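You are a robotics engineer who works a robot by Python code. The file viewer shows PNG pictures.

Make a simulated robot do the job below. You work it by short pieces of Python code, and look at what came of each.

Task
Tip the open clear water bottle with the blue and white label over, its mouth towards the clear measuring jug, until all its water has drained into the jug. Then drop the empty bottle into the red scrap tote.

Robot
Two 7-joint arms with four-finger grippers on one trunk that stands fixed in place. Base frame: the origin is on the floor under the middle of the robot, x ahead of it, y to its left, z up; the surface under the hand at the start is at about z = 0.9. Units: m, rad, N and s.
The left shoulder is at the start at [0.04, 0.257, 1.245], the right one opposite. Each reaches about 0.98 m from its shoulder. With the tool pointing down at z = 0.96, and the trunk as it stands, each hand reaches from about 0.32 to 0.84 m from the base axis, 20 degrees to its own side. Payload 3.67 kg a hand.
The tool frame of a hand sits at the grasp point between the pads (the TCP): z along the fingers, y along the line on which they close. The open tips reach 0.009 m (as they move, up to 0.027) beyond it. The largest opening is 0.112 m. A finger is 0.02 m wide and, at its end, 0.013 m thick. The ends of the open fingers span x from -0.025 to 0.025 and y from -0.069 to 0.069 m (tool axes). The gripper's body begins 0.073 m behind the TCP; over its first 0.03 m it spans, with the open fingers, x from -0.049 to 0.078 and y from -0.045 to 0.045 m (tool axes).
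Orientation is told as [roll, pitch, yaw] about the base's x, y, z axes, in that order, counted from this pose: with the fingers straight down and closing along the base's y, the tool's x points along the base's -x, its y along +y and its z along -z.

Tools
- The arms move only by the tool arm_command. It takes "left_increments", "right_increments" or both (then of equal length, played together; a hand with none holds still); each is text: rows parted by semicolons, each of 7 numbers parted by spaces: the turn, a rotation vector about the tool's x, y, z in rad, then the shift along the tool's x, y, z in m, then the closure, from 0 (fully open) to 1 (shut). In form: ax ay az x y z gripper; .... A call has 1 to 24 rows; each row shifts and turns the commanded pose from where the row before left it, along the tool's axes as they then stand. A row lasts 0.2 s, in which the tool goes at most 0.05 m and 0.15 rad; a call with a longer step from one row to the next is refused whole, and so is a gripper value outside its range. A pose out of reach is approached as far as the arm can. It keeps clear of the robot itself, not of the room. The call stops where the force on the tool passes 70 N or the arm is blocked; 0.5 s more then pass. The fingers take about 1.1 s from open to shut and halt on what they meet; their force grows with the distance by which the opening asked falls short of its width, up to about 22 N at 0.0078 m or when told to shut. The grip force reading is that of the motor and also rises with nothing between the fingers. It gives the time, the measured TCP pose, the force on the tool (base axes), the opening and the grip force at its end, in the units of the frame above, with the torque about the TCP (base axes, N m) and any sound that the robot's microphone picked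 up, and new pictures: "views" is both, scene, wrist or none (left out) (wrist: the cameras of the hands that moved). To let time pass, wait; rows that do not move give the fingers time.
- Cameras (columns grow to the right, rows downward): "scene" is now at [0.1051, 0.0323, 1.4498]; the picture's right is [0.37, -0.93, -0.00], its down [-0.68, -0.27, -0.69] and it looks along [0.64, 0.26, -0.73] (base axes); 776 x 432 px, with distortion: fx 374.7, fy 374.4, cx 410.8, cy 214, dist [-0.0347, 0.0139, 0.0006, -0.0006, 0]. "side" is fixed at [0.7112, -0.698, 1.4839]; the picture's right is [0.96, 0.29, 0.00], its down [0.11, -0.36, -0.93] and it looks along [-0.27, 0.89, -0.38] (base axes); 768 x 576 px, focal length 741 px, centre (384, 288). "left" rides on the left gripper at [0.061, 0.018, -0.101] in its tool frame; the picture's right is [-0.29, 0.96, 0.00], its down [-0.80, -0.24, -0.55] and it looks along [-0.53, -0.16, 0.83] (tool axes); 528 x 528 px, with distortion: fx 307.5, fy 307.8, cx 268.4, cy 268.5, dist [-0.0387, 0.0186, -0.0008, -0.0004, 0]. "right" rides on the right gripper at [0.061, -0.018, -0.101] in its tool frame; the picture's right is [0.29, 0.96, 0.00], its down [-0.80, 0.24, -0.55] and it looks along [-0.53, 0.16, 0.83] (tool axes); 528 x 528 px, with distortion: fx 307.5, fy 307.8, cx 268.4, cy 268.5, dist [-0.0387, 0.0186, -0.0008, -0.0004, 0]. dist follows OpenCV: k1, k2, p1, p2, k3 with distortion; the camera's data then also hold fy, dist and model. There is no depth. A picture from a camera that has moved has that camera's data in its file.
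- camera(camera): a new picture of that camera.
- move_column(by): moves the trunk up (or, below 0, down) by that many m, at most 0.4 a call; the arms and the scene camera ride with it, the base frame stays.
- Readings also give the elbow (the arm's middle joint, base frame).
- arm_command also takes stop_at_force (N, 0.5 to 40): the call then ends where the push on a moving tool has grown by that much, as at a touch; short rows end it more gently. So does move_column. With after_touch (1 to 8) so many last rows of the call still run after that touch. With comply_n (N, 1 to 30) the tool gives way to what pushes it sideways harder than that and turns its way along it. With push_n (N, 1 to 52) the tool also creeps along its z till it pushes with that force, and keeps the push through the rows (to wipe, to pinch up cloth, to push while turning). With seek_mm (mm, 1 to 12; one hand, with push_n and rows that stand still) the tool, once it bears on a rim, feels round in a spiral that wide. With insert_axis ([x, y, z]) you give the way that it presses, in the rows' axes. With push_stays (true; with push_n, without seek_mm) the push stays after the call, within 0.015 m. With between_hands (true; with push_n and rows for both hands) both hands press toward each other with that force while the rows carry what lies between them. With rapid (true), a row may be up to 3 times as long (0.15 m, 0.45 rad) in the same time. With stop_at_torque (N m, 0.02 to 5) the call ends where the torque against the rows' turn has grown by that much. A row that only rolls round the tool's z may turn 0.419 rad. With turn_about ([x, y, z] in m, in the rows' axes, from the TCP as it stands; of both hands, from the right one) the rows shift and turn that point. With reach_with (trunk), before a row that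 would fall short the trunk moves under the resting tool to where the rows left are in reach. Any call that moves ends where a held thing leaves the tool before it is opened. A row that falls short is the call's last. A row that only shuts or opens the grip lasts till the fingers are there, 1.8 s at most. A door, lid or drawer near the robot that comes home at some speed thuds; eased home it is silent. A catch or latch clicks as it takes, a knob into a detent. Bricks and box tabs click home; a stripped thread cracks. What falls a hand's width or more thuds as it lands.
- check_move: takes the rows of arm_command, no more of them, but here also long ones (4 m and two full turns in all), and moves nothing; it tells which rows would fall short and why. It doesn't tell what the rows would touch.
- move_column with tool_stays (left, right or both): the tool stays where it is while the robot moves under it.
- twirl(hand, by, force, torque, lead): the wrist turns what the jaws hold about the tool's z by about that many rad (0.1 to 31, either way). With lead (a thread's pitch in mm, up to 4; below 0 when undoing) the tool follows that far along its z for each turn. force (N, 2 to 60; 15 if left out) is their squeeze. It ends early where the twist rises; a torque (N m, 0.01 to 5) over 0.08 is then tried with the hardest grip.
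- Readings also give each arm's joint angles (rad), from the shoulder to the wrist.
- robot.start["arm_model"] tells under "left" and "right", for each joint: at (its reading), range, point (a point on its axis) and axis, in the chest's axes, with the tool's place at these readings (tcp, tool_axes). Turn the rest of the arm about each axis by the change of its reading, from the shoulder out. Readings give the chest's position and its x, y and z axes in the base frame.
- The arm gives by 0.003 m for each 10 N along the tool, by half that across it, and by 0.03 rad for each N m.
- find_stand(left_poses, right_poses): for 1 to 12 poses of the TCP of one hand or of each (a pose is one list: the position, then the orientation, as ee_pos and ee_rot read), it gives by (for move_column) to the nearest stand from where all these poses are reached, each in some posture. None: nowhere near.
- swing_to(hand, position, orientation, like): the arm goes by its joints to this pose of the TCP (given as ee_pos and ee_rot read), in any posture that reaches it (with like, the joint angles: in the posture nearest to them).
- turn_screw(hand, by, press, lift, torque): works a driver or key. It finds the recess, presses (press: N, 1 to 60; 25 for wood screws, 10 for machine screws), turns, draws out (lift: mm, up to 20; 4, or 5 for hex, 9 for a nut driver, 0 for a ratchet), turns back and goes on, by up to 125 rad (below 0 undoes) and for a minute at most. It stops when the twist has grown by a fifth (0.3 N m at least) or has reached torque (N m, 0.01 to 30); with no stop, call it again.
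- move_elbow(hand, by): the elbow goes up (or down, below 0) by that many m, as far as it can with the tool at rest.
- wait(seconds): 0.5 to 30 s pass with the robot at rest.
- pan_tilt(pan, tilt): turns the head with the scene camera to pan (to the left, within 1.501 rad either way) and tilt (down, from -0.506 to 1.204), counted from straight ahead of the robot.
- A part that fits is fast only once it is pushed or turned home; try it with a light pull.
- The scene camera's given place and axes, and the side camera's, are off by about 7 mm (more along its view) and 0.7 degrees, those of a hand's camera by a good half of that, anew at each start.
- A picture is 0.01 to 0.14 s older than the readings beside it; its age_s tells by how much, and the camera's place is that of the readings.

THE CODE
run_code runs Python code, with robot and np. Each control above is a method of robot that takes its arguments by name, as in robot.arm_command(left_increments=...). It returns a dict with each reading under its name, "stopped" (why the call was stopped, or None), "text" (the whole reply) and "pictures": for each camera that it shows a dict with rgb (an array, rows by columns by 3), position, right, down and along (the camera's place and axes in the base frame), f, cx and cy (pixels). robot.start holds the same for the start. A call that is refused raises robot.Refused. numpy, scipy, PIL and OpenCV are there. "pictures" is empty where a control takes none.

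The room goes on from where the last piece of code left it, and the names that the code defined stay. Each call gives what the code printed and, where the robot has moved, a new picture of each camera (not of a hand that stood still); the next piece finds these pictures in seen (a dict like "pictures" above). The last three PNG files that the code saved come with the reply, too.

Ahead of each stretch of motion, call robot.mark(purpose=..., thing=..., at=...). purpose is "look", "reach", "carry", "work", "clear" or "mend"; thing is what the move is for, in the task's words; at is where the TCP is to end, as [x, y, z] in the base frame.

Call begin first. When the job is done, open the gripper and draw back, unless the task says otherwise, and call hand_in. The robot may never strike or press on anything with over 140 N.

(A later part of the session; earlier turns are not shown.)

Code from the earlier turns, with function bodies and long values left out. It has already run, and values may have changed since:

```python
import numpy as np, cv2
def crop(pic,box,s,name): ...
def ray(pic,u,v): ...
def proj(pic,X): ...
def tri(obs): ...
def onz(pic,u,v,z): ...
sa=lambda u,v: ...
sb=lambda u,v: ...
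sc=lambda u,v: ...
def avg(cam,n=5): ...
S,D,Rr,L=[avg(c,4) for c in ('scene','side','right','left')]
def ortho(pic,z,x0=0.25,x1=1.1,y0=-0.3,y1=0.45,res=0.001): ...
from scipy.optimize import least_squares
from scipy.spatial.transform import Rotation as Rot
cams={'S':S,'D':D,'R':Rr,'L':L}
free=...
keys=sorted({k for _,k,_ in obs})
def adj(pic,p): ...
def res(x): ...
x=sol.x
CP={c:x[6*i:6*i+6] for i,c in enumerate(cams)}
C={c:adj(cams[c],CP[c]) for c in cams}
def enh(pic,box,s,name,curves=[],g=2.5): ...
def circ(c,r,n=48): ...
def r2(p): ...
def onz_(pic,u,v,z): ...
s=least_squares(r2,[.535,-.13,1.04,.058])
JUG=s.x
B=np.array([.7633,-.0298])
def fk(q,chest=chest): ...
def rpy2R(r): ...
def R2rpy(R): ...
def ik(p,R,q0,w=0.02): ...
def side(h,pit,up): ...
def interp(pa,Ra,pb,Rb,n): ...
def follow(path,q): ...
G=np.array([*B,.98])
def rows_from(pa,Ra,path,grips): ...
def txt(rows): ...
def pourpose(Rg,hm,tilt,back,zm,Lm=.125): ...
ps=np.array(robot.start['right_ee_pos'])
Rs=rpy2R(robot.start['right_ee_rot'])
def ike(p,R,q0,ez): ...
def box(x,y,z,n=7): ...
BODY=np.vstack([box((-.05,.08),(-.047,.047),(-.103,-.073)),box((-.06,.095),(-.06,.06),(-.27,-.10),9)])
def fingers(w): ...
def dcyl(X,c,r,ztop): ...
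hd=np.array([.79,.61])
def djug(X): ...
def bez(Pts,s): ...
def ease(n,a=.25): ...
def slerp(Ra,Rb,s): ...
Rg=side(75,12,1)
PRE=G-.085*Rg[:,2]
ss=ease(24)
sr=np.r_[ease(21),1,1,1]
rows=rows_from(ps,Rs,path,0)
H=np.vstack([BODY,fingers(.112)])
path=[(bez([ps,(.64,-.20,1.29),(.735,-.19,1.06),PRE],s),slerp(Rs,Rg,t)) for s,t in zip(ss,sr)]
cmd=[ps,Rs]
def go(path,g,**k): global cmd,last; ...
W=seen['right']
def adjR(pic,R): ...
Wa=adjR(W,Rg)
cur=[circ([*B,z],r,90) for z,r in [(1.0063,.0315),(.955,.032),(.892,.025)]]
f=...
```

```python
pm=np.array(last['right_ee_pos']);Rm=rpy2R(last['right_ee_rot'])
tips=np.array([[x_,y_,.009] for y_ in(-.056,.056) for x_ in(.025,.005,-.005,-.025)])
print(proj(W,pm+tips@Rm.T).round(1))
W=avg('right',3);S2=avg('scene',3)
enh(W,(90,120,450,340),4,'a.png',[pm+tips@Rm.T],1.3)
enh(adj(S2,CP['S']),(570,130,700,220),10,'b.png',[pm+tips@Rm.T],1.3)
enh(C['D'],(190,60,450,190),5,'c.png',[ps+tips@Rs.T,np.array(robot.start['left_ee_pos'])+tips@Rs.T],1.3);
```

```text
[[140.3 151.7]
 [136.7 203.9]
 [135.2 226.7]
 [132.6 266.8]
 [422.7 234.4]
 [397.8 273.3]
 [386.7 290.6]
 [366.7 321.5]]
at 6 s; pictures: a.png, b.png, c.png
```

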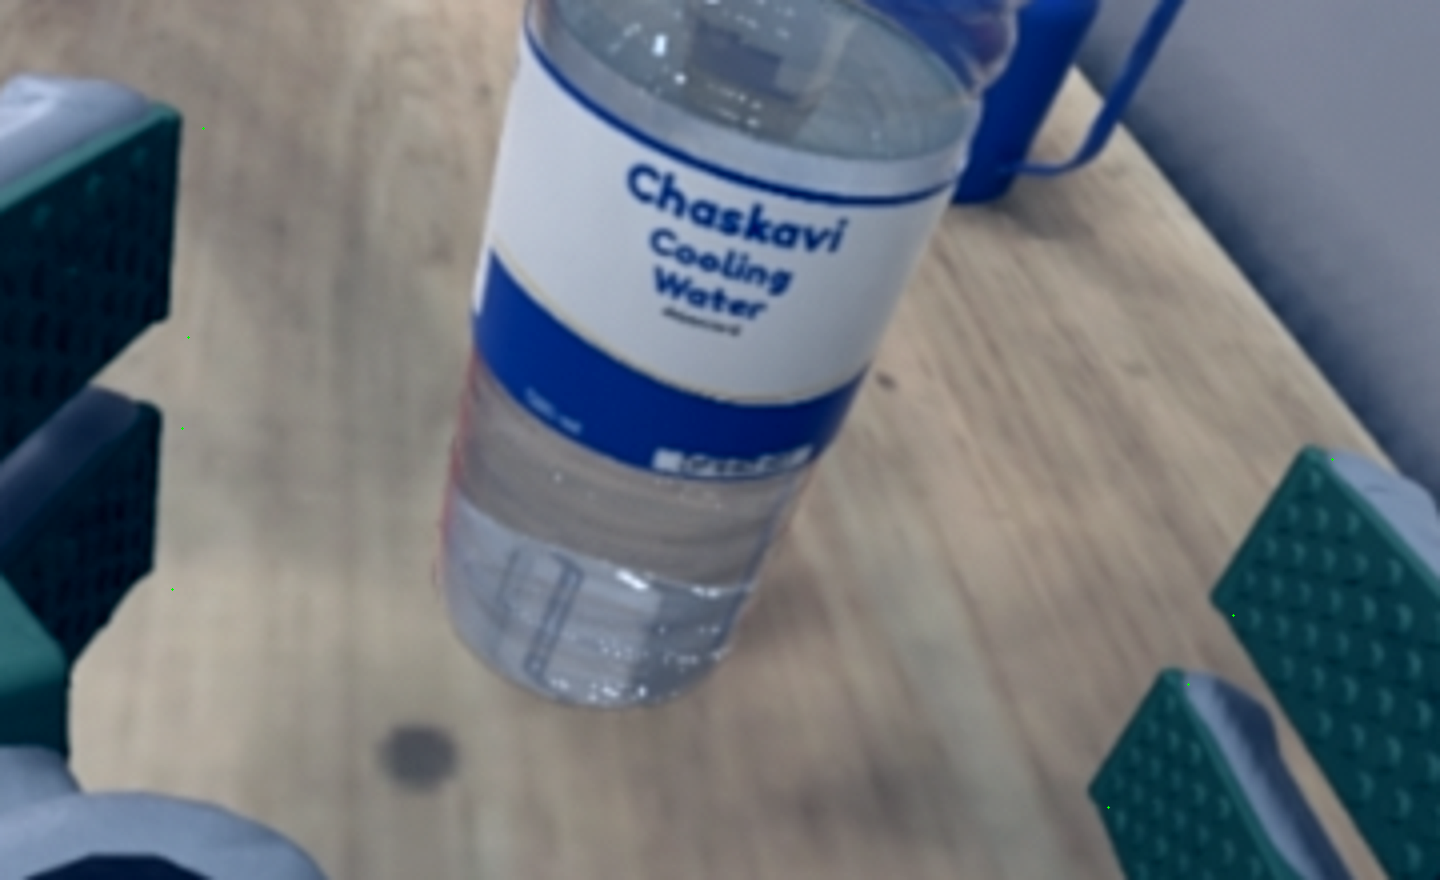

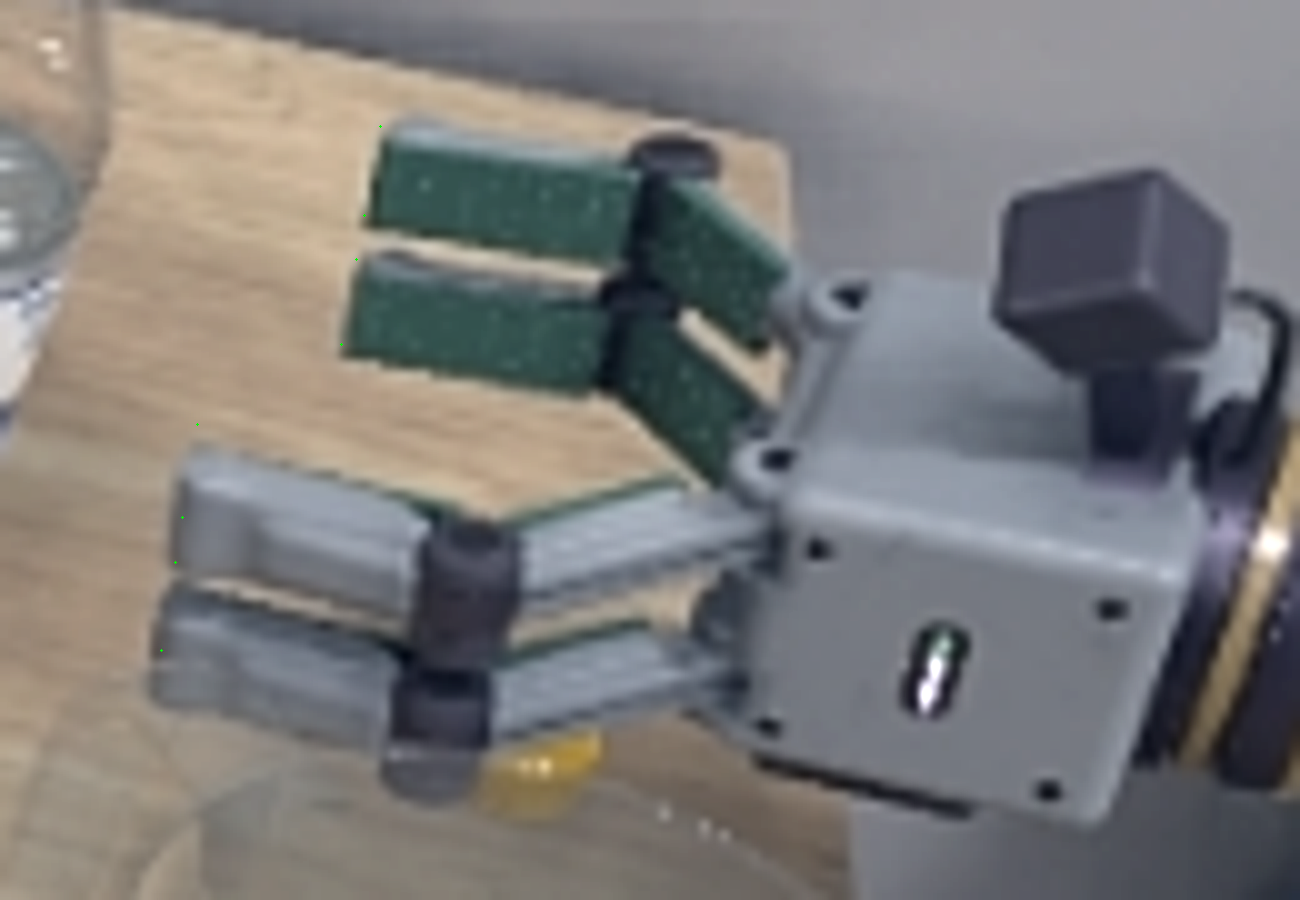

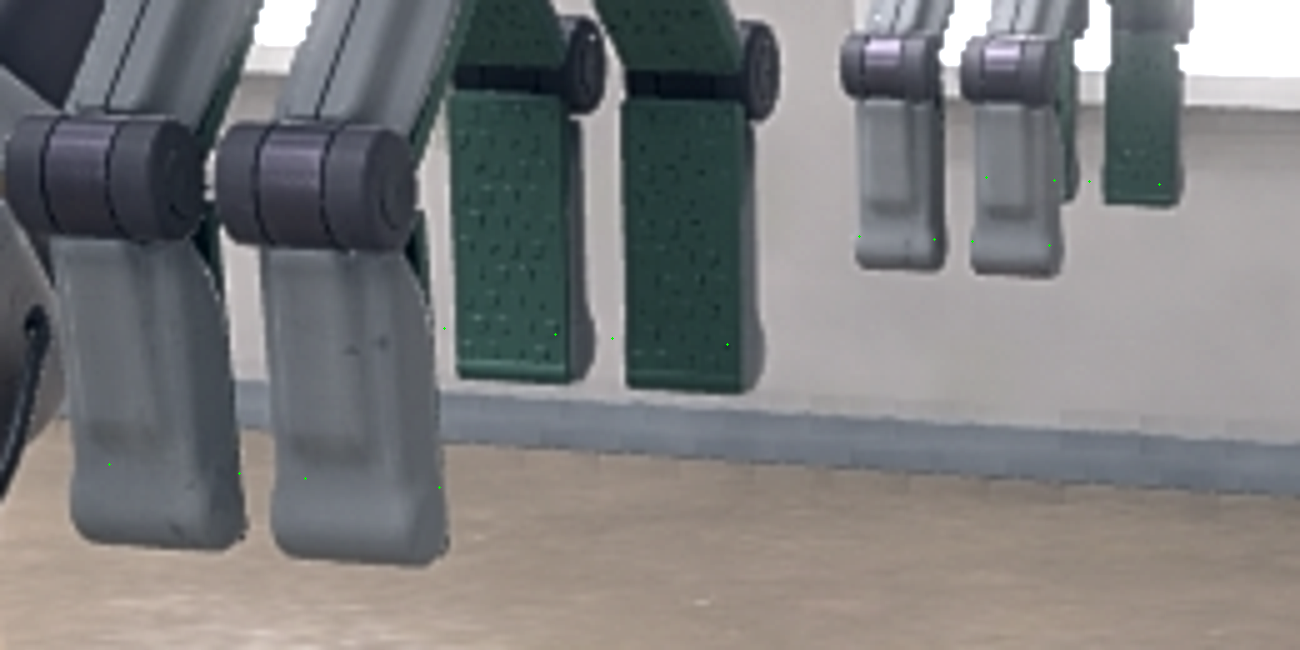

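```python
wt=np.array([(180,113),(169,320),(160,408),(155,570),(1308,447),(1211,598),(1167,669),(1088,792)])/4+[90,120]-.5
st=np.array([(385,135),(365,225),(358,268),(342,355)])/10+[570,130]-.5
dt=np.array([(457,377),(568,383),(626,387),(741,393)])/5+[190,60]-.5
dl=np.array([(1106,203),(1176,206)])/5+[190,60]-.5
pl=np.array(robot.start['left_ee_pos'])
def res2(x):
    r=list(res(x));c={k:x[6*i:6*i+6] for i,k in enumerate(cams)}
    M=Rm@Rs.T;Wa=adj(W,np.r_[M@c['R'][:3],M@c['R'][3:]])
    r+=list((proj(Wa,pm+tips@Rm.T)-wt).ravel()/2)
    r+=list((proj(adj(S2,c['S']),pm+tips[4:]@Rm.T)-st).ravel()/1)
    Da=adj(D,c['D'])
    r+=list((proj(Da,ps+tips[4:]@Rs.T)-dt).ravel()/2)+list((proj(Da,pl+tips[6:]@Rs.T)-dl).ravel()/1.5)
    j=25+2*keys.index('C');r+=list((proj(Wa,[x[j],x[j+1],x[24]])[0]-(194.2,308.3))/1.5)
    j=25+2*keys.index('F');print_F=proj(Wa,[x[j],x[j+1],x[24]])[0]
    j=25+2*len(keys)+3*fk.index('water');r+=list((proj(Wa,x[j:j+3])[0]-(170+437/4,520/4))/3)
    return np.array(r)
sol=least_squares(res2,x);x=sol.x
print(sol.cost,x[:24].reshape(4,6).round(4),'table',x[24])
FP={k:x[25+2*len(keys)+3*n:][:3] for n,k in enumerate(fk)};print({k:v.round(4) for k,v in FP.items()})
CP={c:x[6*i:6*i+6] for i,c in enumerate(cams)};C={c:adj(cams[c],CP[c]) for c in cams}
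s=least_squares(r2,JUG);JUG=s.x;print('jug',JUG.round(4),abs(s.fun).max())
pic=adjR(W,Rm);print(least_squares(f,B).x)
```

```text
Traceback (most recent call last):
  File "code13", line 18, in <module>
    sol=least_squares(res2,x);x=sol.x
  File "code13", line 8, in res2
    r=list(res(x));c={k:x[6*i:6*i+6] for i,k in enumerate(cams)}
           ~~~^^^
  File "code4", line 34, in res
    for n,k in enumerate(fk):
               ~~~~~~~~~^^^^
TypeError: 'function' object is not iterable
at 6 s; pictures: none, as the robot has not moved
```

```python
fkin=fk;fk=list(free)
sol=least_squares(res2,x);x=sol.x
print(sol.cost,x[:24].reshape(4,6).round(4),'table',x[24])
FP={k:x[25+2*len(keys)+3*n:][:3] for n,k in enumerate(fk)};print({k:v.round(4) for k,v in FP.items()})
fk=fkin
CP={c:x[6*i:6*i+6] for i,c in enumerate(cams)};C={c:adj(cams[c],CP[c]) for c in cams}
s=least_squares(r2,JUG);JUG=s.x;print('jug',JUG.round(4),abs(s.fun).max())
pic=adjR(W,Rm);print(least_squares(f,B).x)
```

```text
20.501136640360727 [[-0.0006 -0.0031 -0.0014 -0.0013 -0.0044 -0.0092]
 [-0.0021  0.009   0.0008 -0.0042 -0.0011 -0.0005]
 [ 0.0001  0.0022  0.0016 -0.0005 -0.003   0.0039]
 [-0.0039  0.0005  0.0061  0.0001  0.0011 -0.0042]] table 0.9002450002666407
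{'mouth': array([ 0.758 , -0.0274,  1.1121]), 'ring': array([ 0.7582, -0.0274,  1.0971]), 'water': array([ 0.7586, -0.0281,  1.0143]), 'FR': array([0.454 , 0.1312, 1.0444]), 'FL': array([0.2802, 0.3675, 1.0455]), 'BR': array([0.7721, 0.3655, 1.0429]), 'BL': array([0.5974, 0.6028, 1.0441])}
jug [ 0.5364 -0.1303  1.0453  0.0586] 0.0011945849257732552
[ 0.7609961  -0.02630519]
at 6 s; pictures: none, as the robot has not moved
```

```python
B=np.array([.7598,-.027]);ZM=1.112
G=np.array([*B,.986])+.003*Rg[:,2]
path=[(bez([cmd[0],G-.04*Rg[:,2],G],s),Rg) for s in ease(7,.35)]
GR=.48
r=go(path+[path[-1]]*2,[0,0,0,0,.05,.12,.2,GR,GR])
```

```text
{'stopped': None, 'clock': 8.7, 'right_ee_pos': [0.7598, -0.0243, 0.9871], 'right_ee_rot': [0.0, 1.365, -1.836], 'right_wrist_force': [0.1, -0.2, -0.7], 'right_mean force': [0.29, -0.19, 0.27], 'right_torque': [0.03, -0.04, 0.01], 'right_grip_width': 0.0618, 'right_grip_force': 8.6, 'right_joint angles': [1.258, 0.503, -1.557, 1.002, -0.185, 0.766, -1.742], 'right_elbow': [0.3469, -0.3994, 1.1454], "right joints allow a turn about the tool's z of": [5.236, -1.396], 'chest position': [0.0052, 0.0001, 1.2431]}
err [-0.0008 -0.0001  0.0017] [ 0.004 -0.001 -0.003]
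at 9 s; pictures: scene, right, side
```

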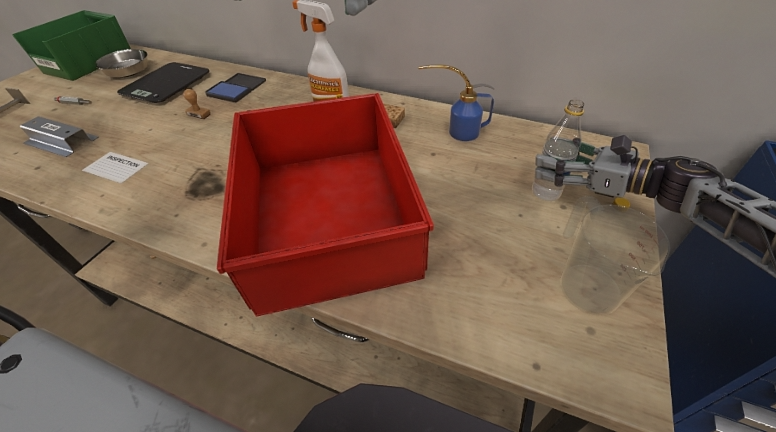

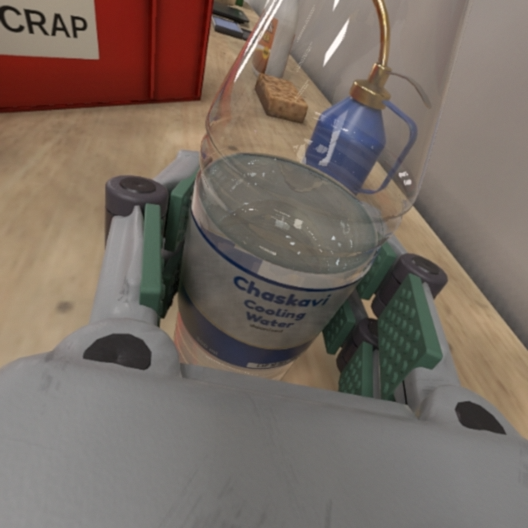

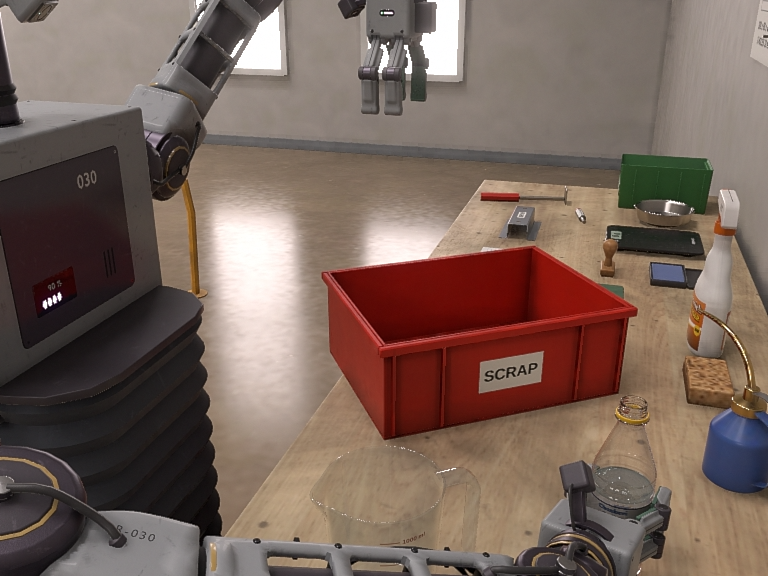

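```python
pg=np.array(last['right_ee_pos']);Rgm=rpy2R(last['right_ee_rot'])
Wgrip=seen['right']
prof=np.array([(0,.025),(.008,.031),(.02,.032),(.125,.032),(.137,.0305),(.165,.021),(.186,.013),(.196,.0125),(.212,.0125)])
zz=np.linspace(0,.212,54);rr=np.interp(zz,*prof.T);rr[(zz>.192)&(zz<.2)]=.016
BOT=np.vstack([circ([*B,.9+z],r_,20) for z,r_ in zip(zz,rr)]);BOT=(BOT-pg)@Rgm
MT=Rgm.T@(np.array([*B,ZM])-pg);AT=Rgm.T@np.array([0,0,1.]);print(MT,AT)
g=np.random.rand(400000,3)*[.064,.064,.212]-[.032,.032,0];g=g[np.hypot(g[:,0],g[:,1])<np.interp(g[:,2],*prof.T)-.0005]
dv=.064*.064*.212/4e5*1e6;print('cap',len(g)*dv,'water',(g[:,2]<.1143).sum()*dv)
for t in range(60,125,5):
    a=np.radians(t);h=g[:,2]*np.cos(a)-g[:,0]*np.sin(a);print(t,round((h<.212*np.cos(a)-.0108*np.sin(a)).sum()*dv),end='; ')
HM=140;m=np.array([np.cos(np.radians(HM)),np.sin(np.radians(HM)),0]);ax=np.cross([0,0,1],m)
def pp(t):
    back=np.interp(t,[60,70,100,130],[.032,.024,.02,.012]);zm=np.interp(t,[60,70,80,90,110,130],[1.112,1.099,1.088,1.080,1.072,1.066])
    R=Rot.from_rotvec(ax*np.radians(t)).as_matrix()@Rg
    return np.array([*JUG[:2],zm])-m*back-R@MT,R
H2=np.vstack([BODY,fingers(.064)])
print()
for t in (60,65,70,75,80,90,100,110,120,130):
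    p,R=pp(t);print(t,p.round(3),round(djug(p+BOT@R.T),3),round(djug(p+H2@R.T),3))
T0=62;pe,Re=pp(T0)
ss=ease(22,.3)
carry=[(bez([G,G+[0,0,.09],pe+[.06,.03,.02],pe],s),Rot.from_rotvec(ax*np.radians(T0)*(lambda u:u*u*(2-u))(np.clip((s-.25)/.75,0,1))).as_matrix()@Rg) for s in ss]
for p,R in carry: print(p.round(3),round(np.degrees(np.arccos((R@AT)[2]))),round(djug(p+BOT@R.T),3),round(djug(p+H2@R.T),3),round((p+BOT@R.T)[:,2].min(),3))
print(robot.check_move(right_increments=txt(rows_from(*cmd,carry[1::2]+[pp(t) for t in range(70,135,6)],.51)))['text'])
```

```text
[ 0.12173198  0.00070769 -0.02807353] [ 0.97889857  0.         -0.20434675]
cap 505.4568448 water 349.87204608
60 495; 65 486; 70 468; 75 432; 80 359; 85 249; 90 134; 95 41; 100 5; 105 0; 110 0; 115 0; 120 0; 
60 [ 0.644 -0.219  1.048] 0.018 0.029
65 [ 0.645 -0.219  1.051] 0.016 0.035
70 [ 0.645 -0.22   1.055] 0.014 0.031
75 [ 0.647 -0.221  1.06 ] 0.015 0.03
80 [ 0.649 -0.223  1.065] 0.015 0.029
90 [ 0.65  -0.223  1.078] 0.016 0.029
100 [ 0.647 -0.221  1.096] 0.018 0.03
110 [ 0.641 -0.216  1.113] 0.015 0.031
120 [ 0.632 -0.209  1.13 ] 0.013 0.033
130 [ 0.621 -0.199  1.145] 0.011 0.034
[ 0.761 -0.024  0.987] 0 0.118 0.061 0.9
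[ 0.76  -0.024  0.991] 0 0.118 0.061 0.903
[ 0.76  -0.025  0.997] 0 0.117 0.061 0.91
[ 0.76  -0.027  1.005] 0 0.116 0.06 0.918
[ 0.758 -0.031  1.014] 0 0.113 0.06 0.927
[ 0.756 -0.038  1.025] 0 0.109 0.061 0.937
[ 0.752 -0.049  1.035] 0 0.103 0.063 0.948
[ 0.746 -0.062  1.043] 1 0.096 0.063 0.956
[ 0.74  -0.077  1.05 ] 3 0.089 0.061 0.962
[ 0.733 -0.093  1.055] 7 0.083 0.059 0.966
[ 0.725 -0.11   1.059] 12 0.078 0.056 0.969
[ 0.716 -0.128  1.061] 17 0.075 0.052 0.971
[ 0.707 -0.145  1.062] 24 0.072 0.045 0.973
[ 0.697 -0.162  1.061] 31 0.068 0.043 0.975
[ 0.687 -0.178  1.06 ] 38 0.057 0.038 0.977
[ 0.676 -0.192  1.058] 45 0.047 0.034 0.98
[ 0.667 -0.202  1.056] 51 0.038 0.033 0.983
[ 0.659 -0.21   1.054] 55 0.03 0.032 0.985
[ 0.653 -0.214  1.052] 58 0.025 0.033 0.986
[ 0.648 -0.217  1.051] 60 0.02 0.032 0.986
[ 0.646 -0.219  1.05 ] 62 0.018 0.032 0.986
[ 0.645 -0.219  1.049] 62 0.017 0.032 0.987
every row is in reach
at 9 s; pictures: scene, side
```

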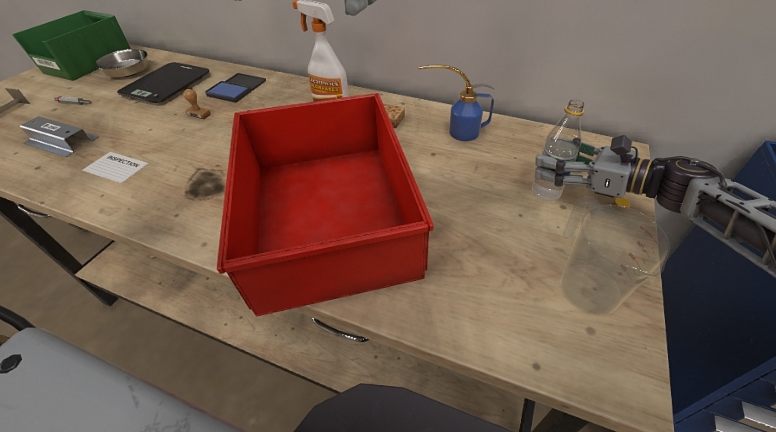

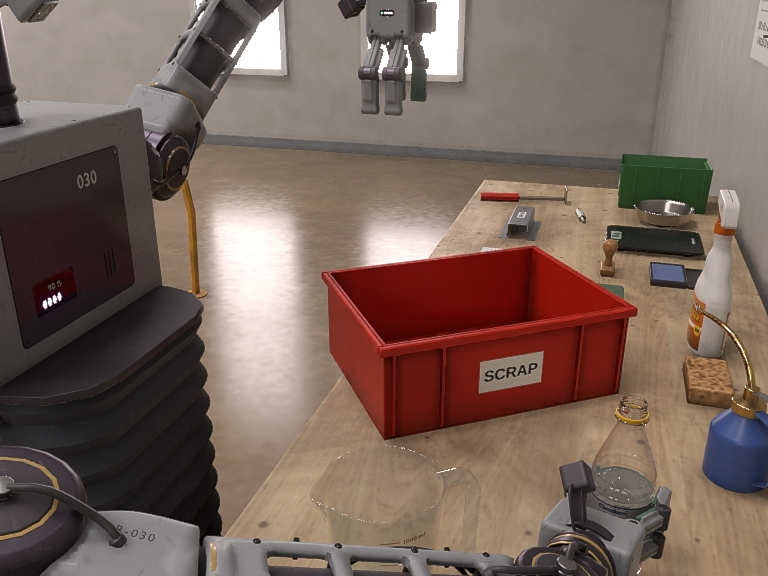

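```python
GR=.515
robot.mark(purpose='carry',thing='open clear water bottle',at=pe.round(3).tolist())
r=go([tuple(cmd)]+carry,GR)
def show(name='a.png'):
    p=np.array(last['right_ee_pos']);R=rpy2R(last['right_ee_rot'])
    ring=(circ([*B,ZM],.0125,24)-pg)@Rgm;bt=(circ([*B,.908],.031,24)-pg)@Rgm
    cur=[p+ring@R.T,p+bt@R.T,circ(JUG[:3],JUG[3])]
    enh(adj(avg('scene',2),CP['S']),(540,150,776,330),5,'a.png',cur,1.3)
    enh(adj(avg('side',2),CP['D']),(280,350,640,576),3,'b.png',cur,1.3)
show()
```

```text
{'stopped': None, 'clock': 14.7, 'right_ee_pos': [0.6425, -0.2204, 1.0505], 'right_ee_rot': [1.046, 0.395, -0.902], 'right_wrist_force': [0.0, 0.2, -3.3], 'right_torque': [0.07, 0.08, -0.02], 'right_grip_width': 0.0604, 'right_grip_force': 19.2, 'right_joint angles': [1.616, 1.243, -1.841, 1.878, -0.932, 0.346, -1.904], 'right_elbow': [0.1845, -0.5762, 1.2457], "right joints allow a turn about the tool's z of": [5.76, -1.222], 'chest position': [0.0047, -0.0009, 1.2476]}
err [-0.0022 -0.0014  0.0011] [0.002 0.003 0.002]
at 15 s; pictures: scene, right, side, a.png, b.png
```

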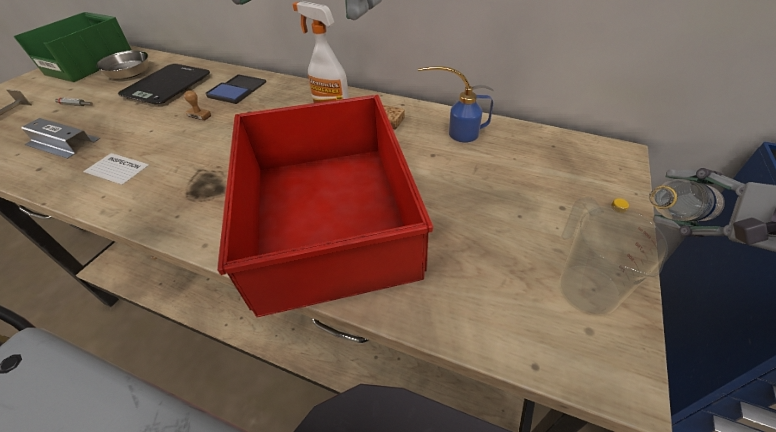

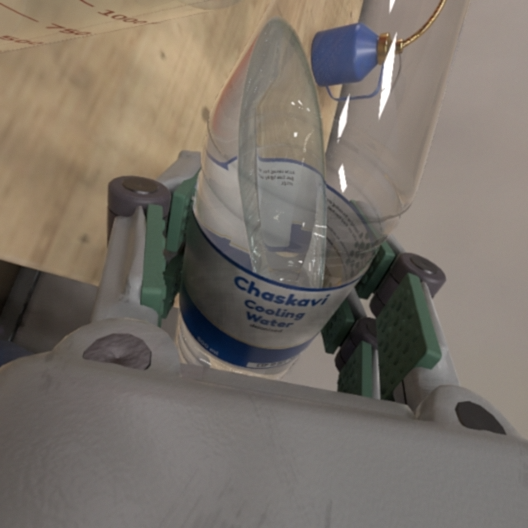

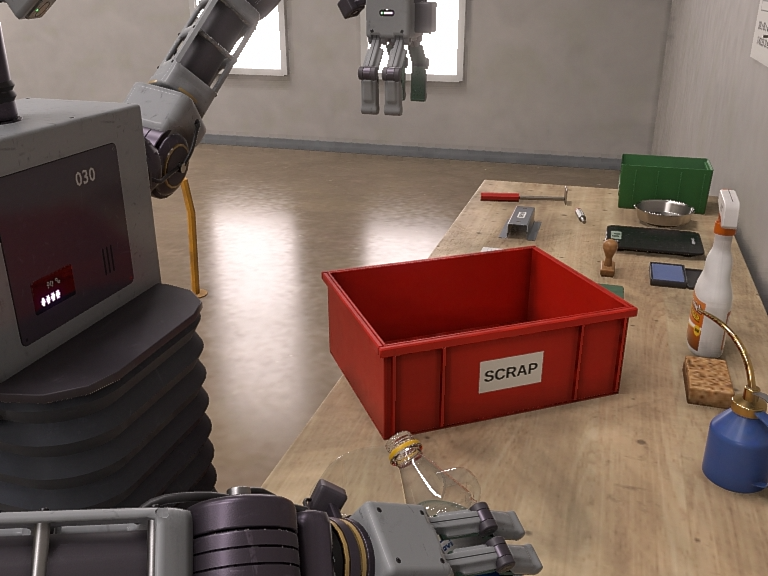

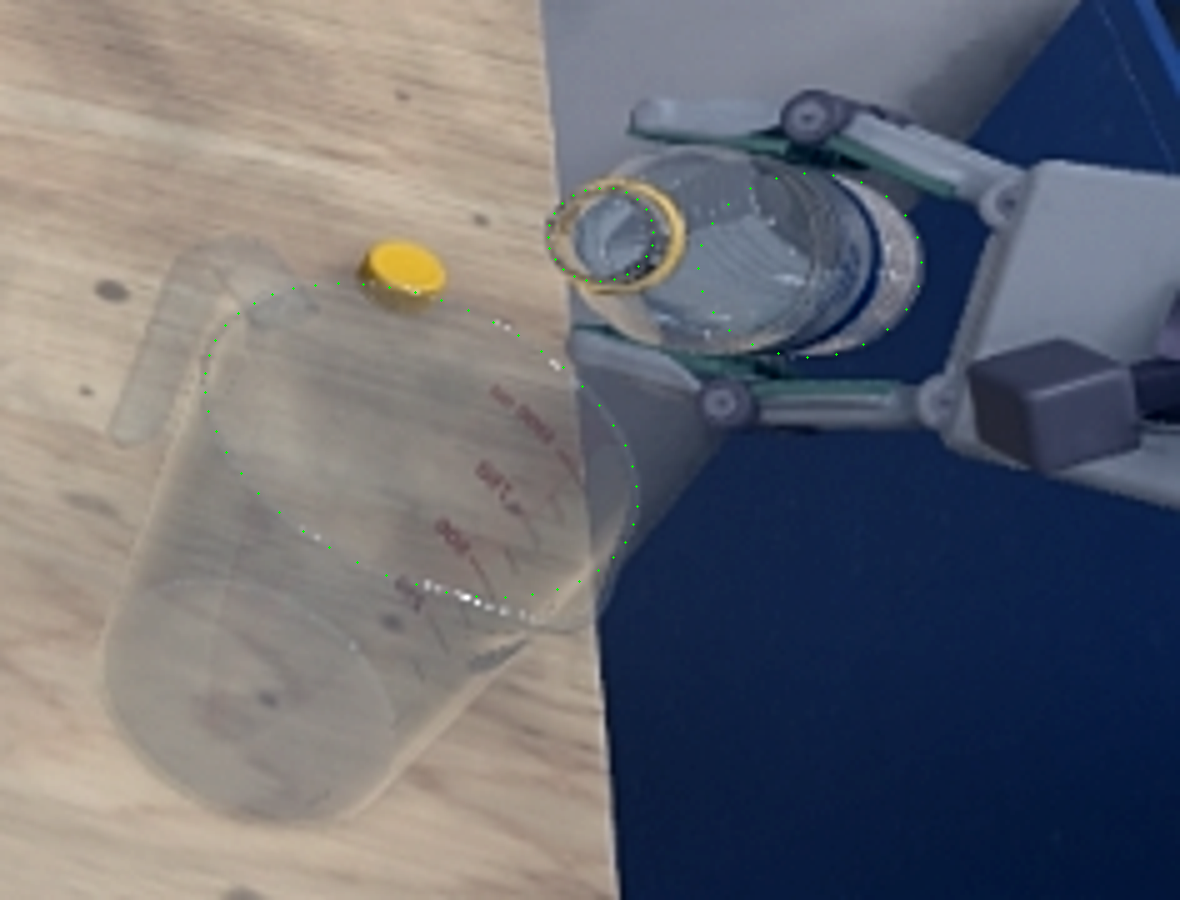

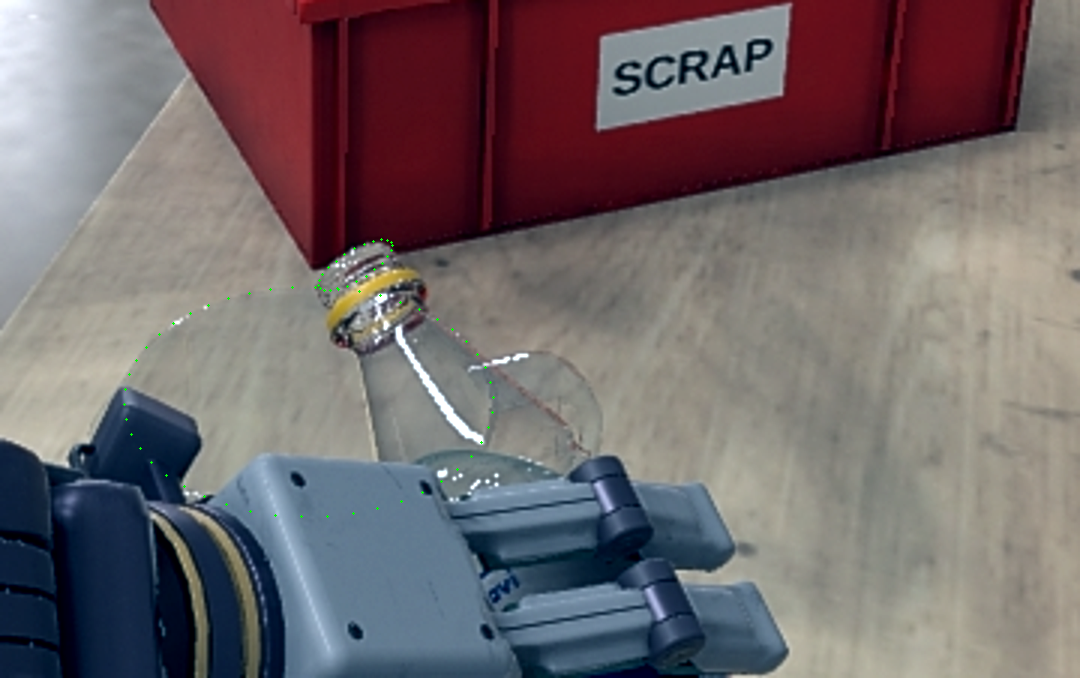

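```python
ck=robot.check_move(right_increments=txt(rows_from(*cmd,[pp(t) for t in np.linspace(65,130,23)],GR)));print(ck['text'])
if 'every row' in ck['text']:
    robot.mark(purpose='work',thing='pour the water from the bottle into the clear measuring jug',at=pp(128)[0].round(3).tolist())
    ts=np.r_[63.5,66,68.7,71.4,73.8,75.7,77.1,78+.48*np.arange(17)]
    r=go([pp(t) for t in ts],GR);print(ts[-1]);print(r['text'][-300:]);show()
```

```text
every row is in reach
{'stopped': None, 'clock': 19.7, 'right_ee_pos': [0.6475, -0.2246, 1.0744], 'right_ee_rot': [1.127, -0.012, -0.89], 'right_wrist_force': [-0.3, -1.2, -3.2], 'right_torque': [0.03, 0.0, -0.02], 'right_grip_width': 0.0604, 'right_grip_force': 19.2, 'right_joint angles': [1.862, 1.255, -2.073, 1.997, -1.787, 0.204, -1.367], 'right_elbow': [0.1771, -0.5827, 1.2676], "right joints allow a turn about the tool's z of": [4.363, -2.793], 'chest position': [0.004, -0.0007, 1.2431]}
err [-0.0021 -0.0015  0.0019] [ 0.     0.002 -0.002]
85.68
]
right_elbow: [0.1771, -0.5827, 1.2676]
right joints allow a turn about the tool's z of: [4.363, -2.793]
trunk travel left (down, up): [-0.366, 0.148]
chest position: [0.004, -0.0007, 1.2431]
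chest axes: [[1.0, 0.0, -0.0039], [0.0, 1.0, 0.0004], [0.0039, -0.0004, 1.0]]
head pan, tilt: [0.38, 0.812]
at 21 s; pictures: scene, right, side, a.png, b.png
```

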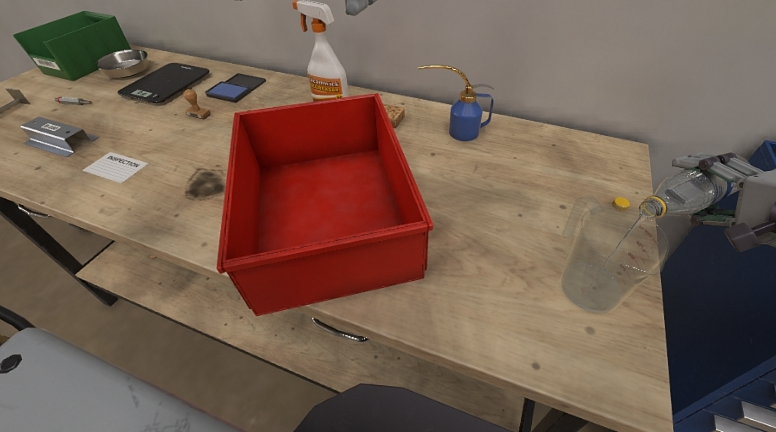

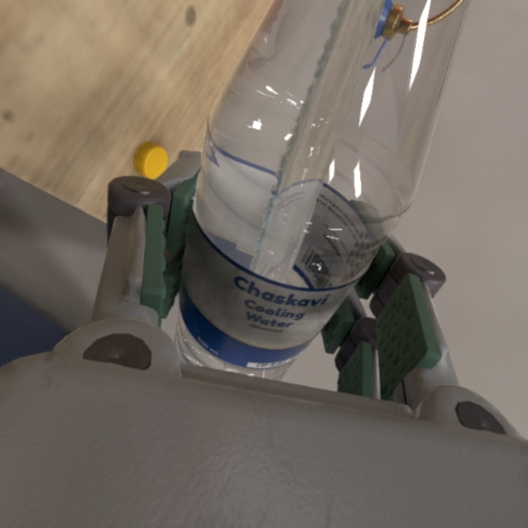

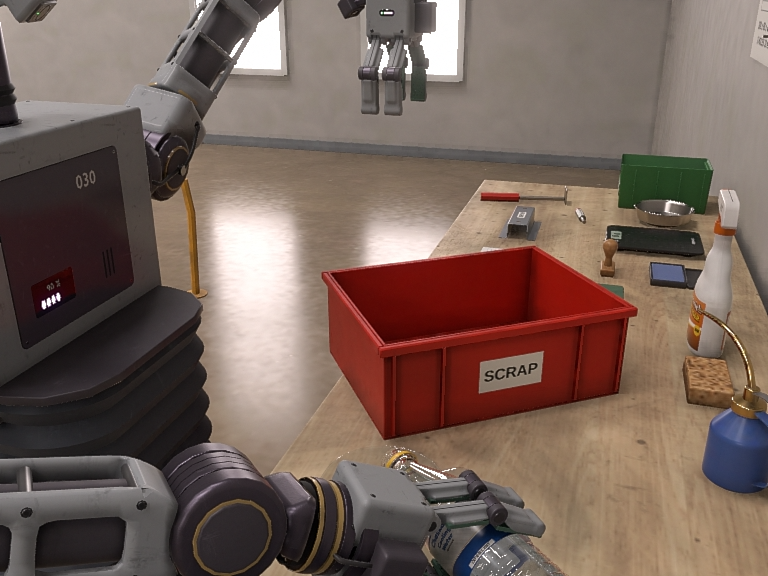

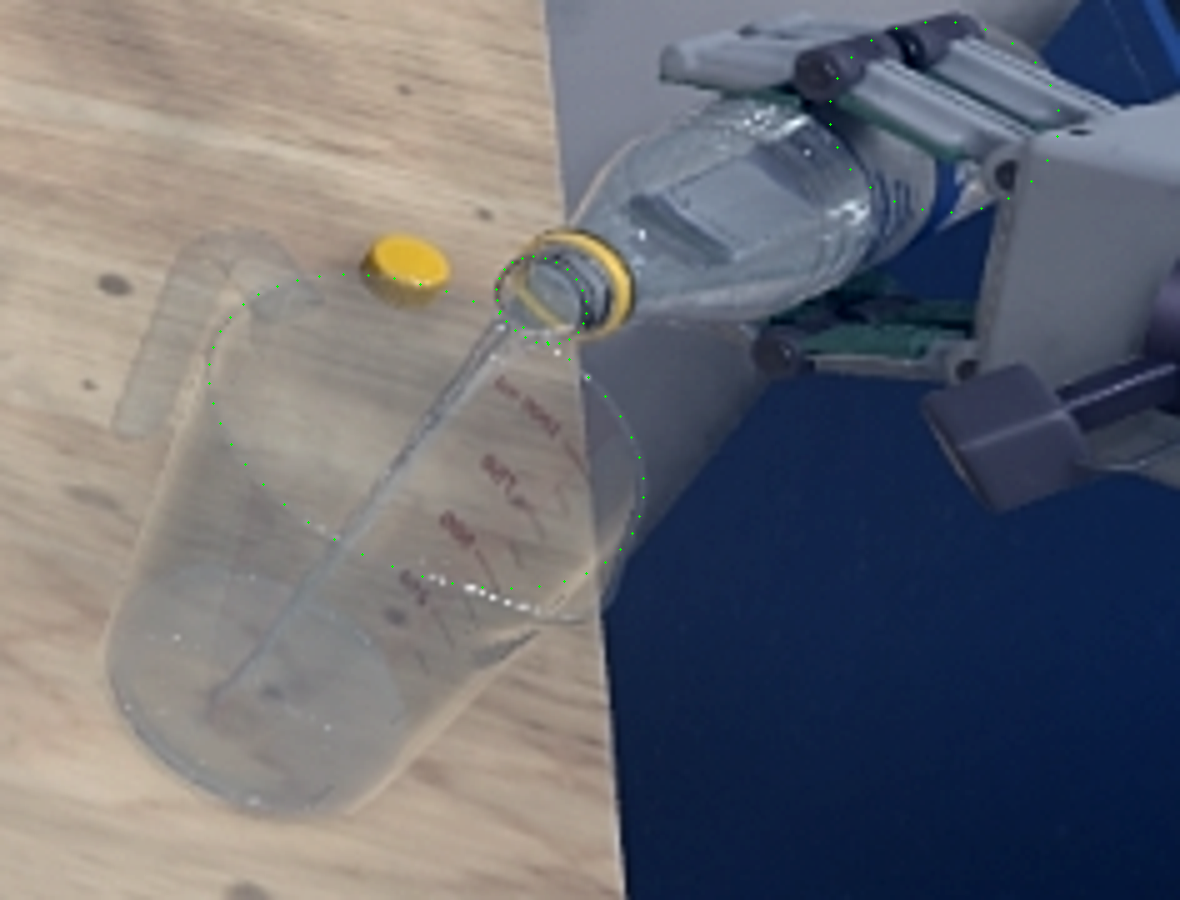

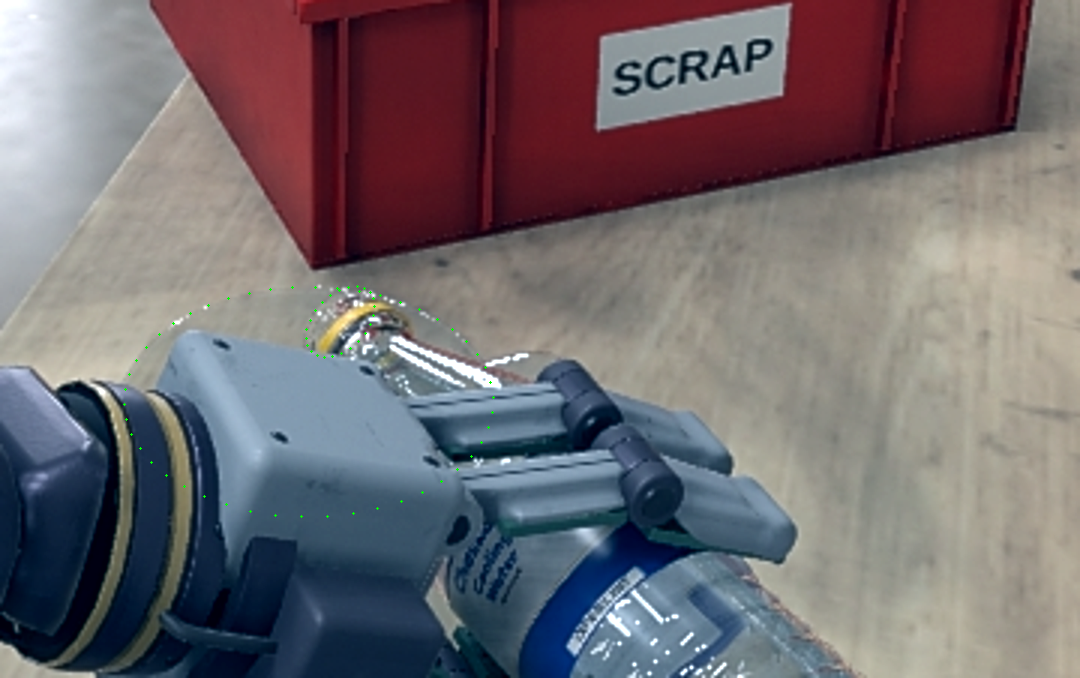

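```python
ts=85.68+.43*np.arange(1,25)
r=go([pp(t) for t in ts],GR);print(ts[-1]);show()
```

```text
{'stopped': None, 'clock': 30.4, 'right_ee_pos': [0.6466, -0.2241, 1.0902], 'right_ee_rot': [1.159, -0.19, -0.889], 'right_wrist_force': [-0.1, 0.0, -1.3], 'right_torque': [-0.02, 0.0, -0.02], 'right_grip_width': 0.0604, 'right_grip_force': 19.3, 'right_joint angles': [1.751, 1.286, -1.929, 2.053, -2.222, 0.265, -1.124], 'right_elbow': [0.1681, -0.5851, 1.2566], "right joints allow a turn about the tool's z of": [5.411, -2.618], 'chest position': [0.0037, -0.0006, 1.2431]}
err [-0.0019 -0.0019  0.0011] [-0.002  0.004  0.001]
96.0
at 32 s; pictures: scene, right, side, a.png, b.png
```

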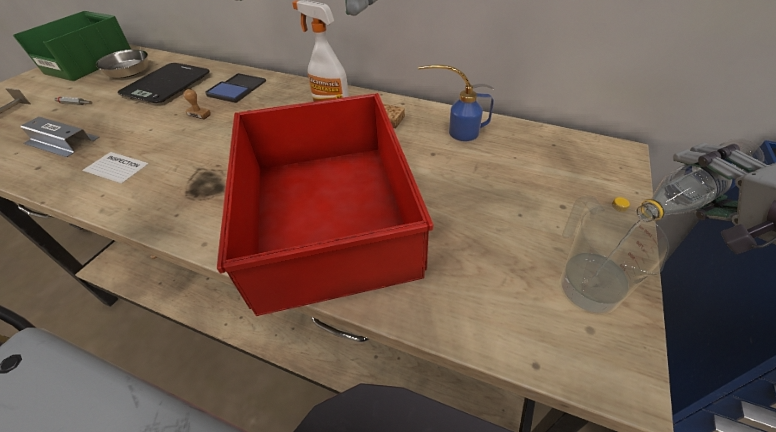

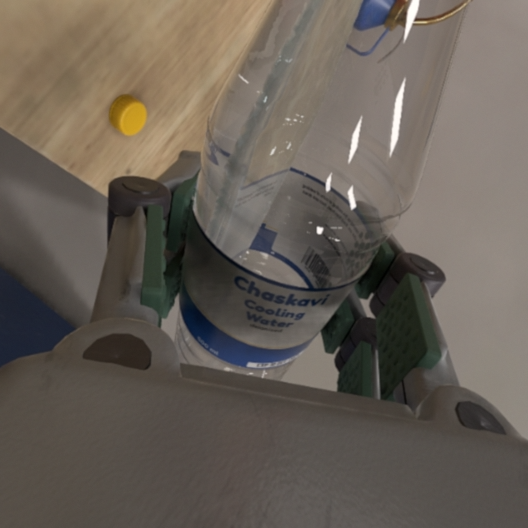

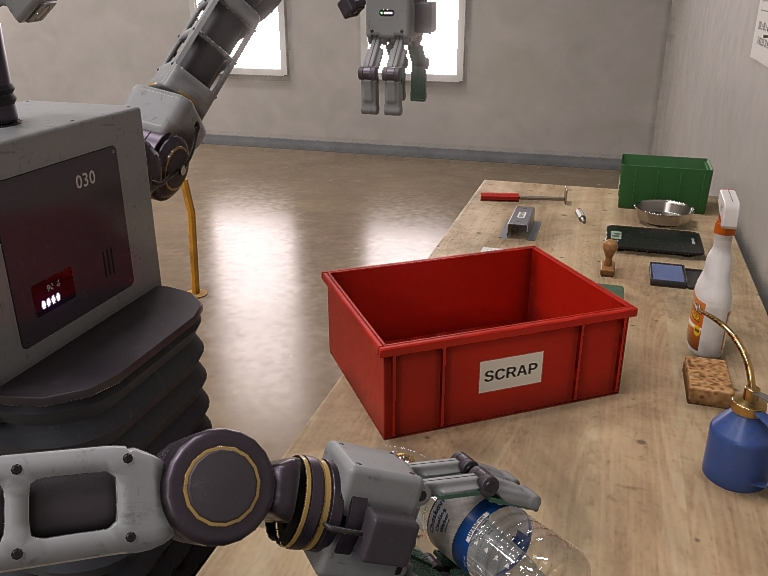

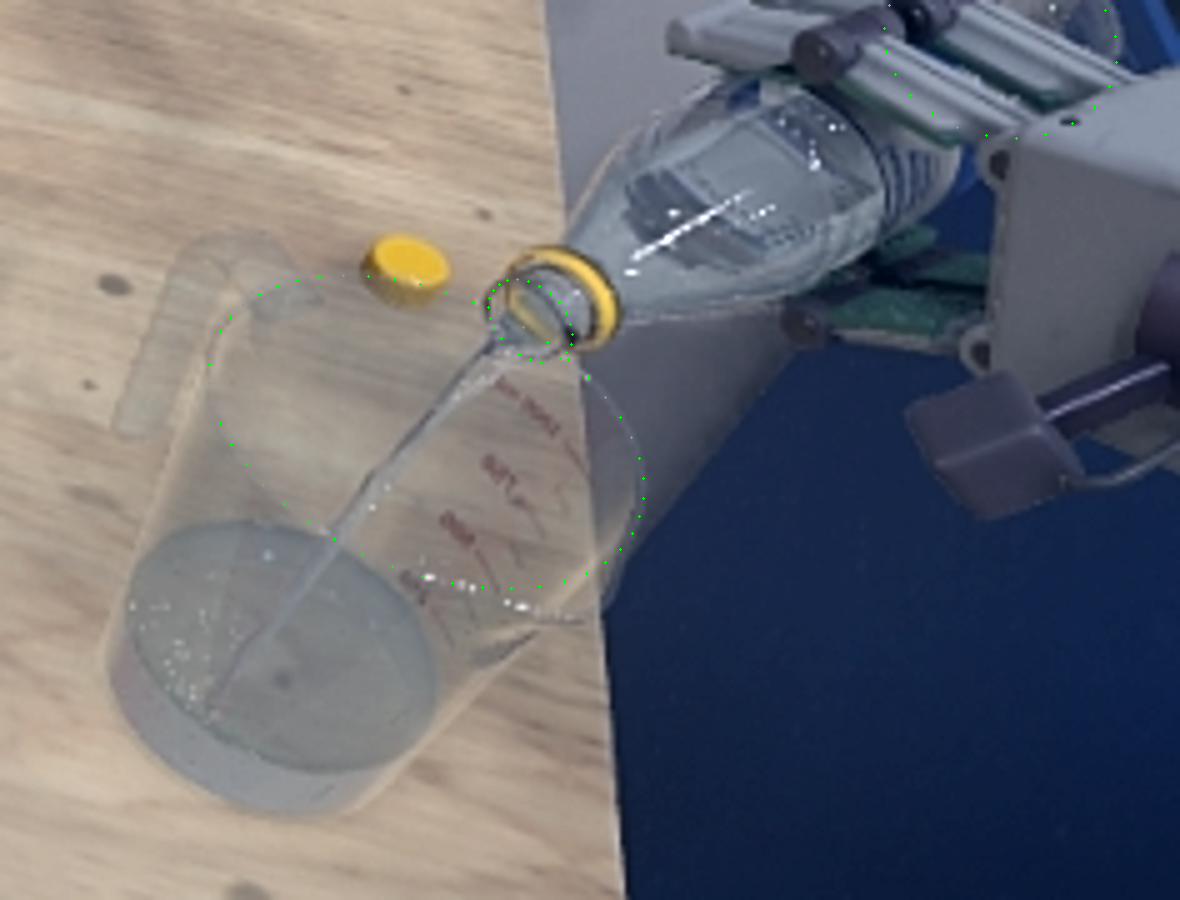

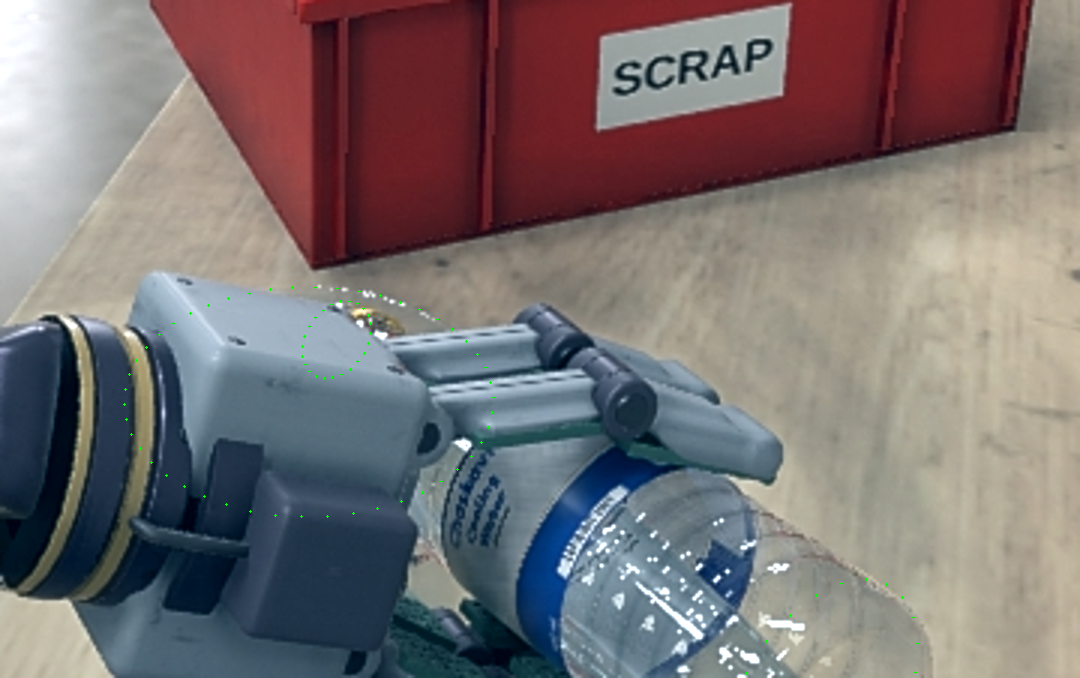

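```python
st_=np.r_[np.linspace(.6,2.0,21),1.8,1.2,.6];ts=96+np.cumsum(st_)/st_.sum()*32
path=[pp(t) for t in ts]
ck=robot.check_move(right_increments=txt(rows_from(*cmd,path,GR)));print(ck['text'])
if 'every row' in ck['text']:
    r=go(path,GR);show()
```

```text
every row is in reach
{'stopped': None, 'clock': 41.6, 'right_ee_pos': [0.6211, -0.2023, 1.144], 'right_ee_rot': [1.301, -0.737, -0.951], 'right_wrist_force': [0.8, 1.0, 0.3], 'right_torque': [0.0, -0.03, -0.01], 'right_grip_width': 0.061, 'right_grip_force': 14.0, 'right_joint angles': [0.92, 1.293, -1.03, 2.248, -2.862, 0.522, -1.187], 'right_elbow': [0.1468, -0.5879, 1.1834], "right joints allow a turn about the tool's z of": [5.411, -1.745], 'chest position': [0.0051, 0.0007, 1.2431]}
err [-0.0021 -0.0013  0.0017] [-0.001 -0.001  0.004]
at 42 s; pictures: scene, right, side, a.png, b.png
```

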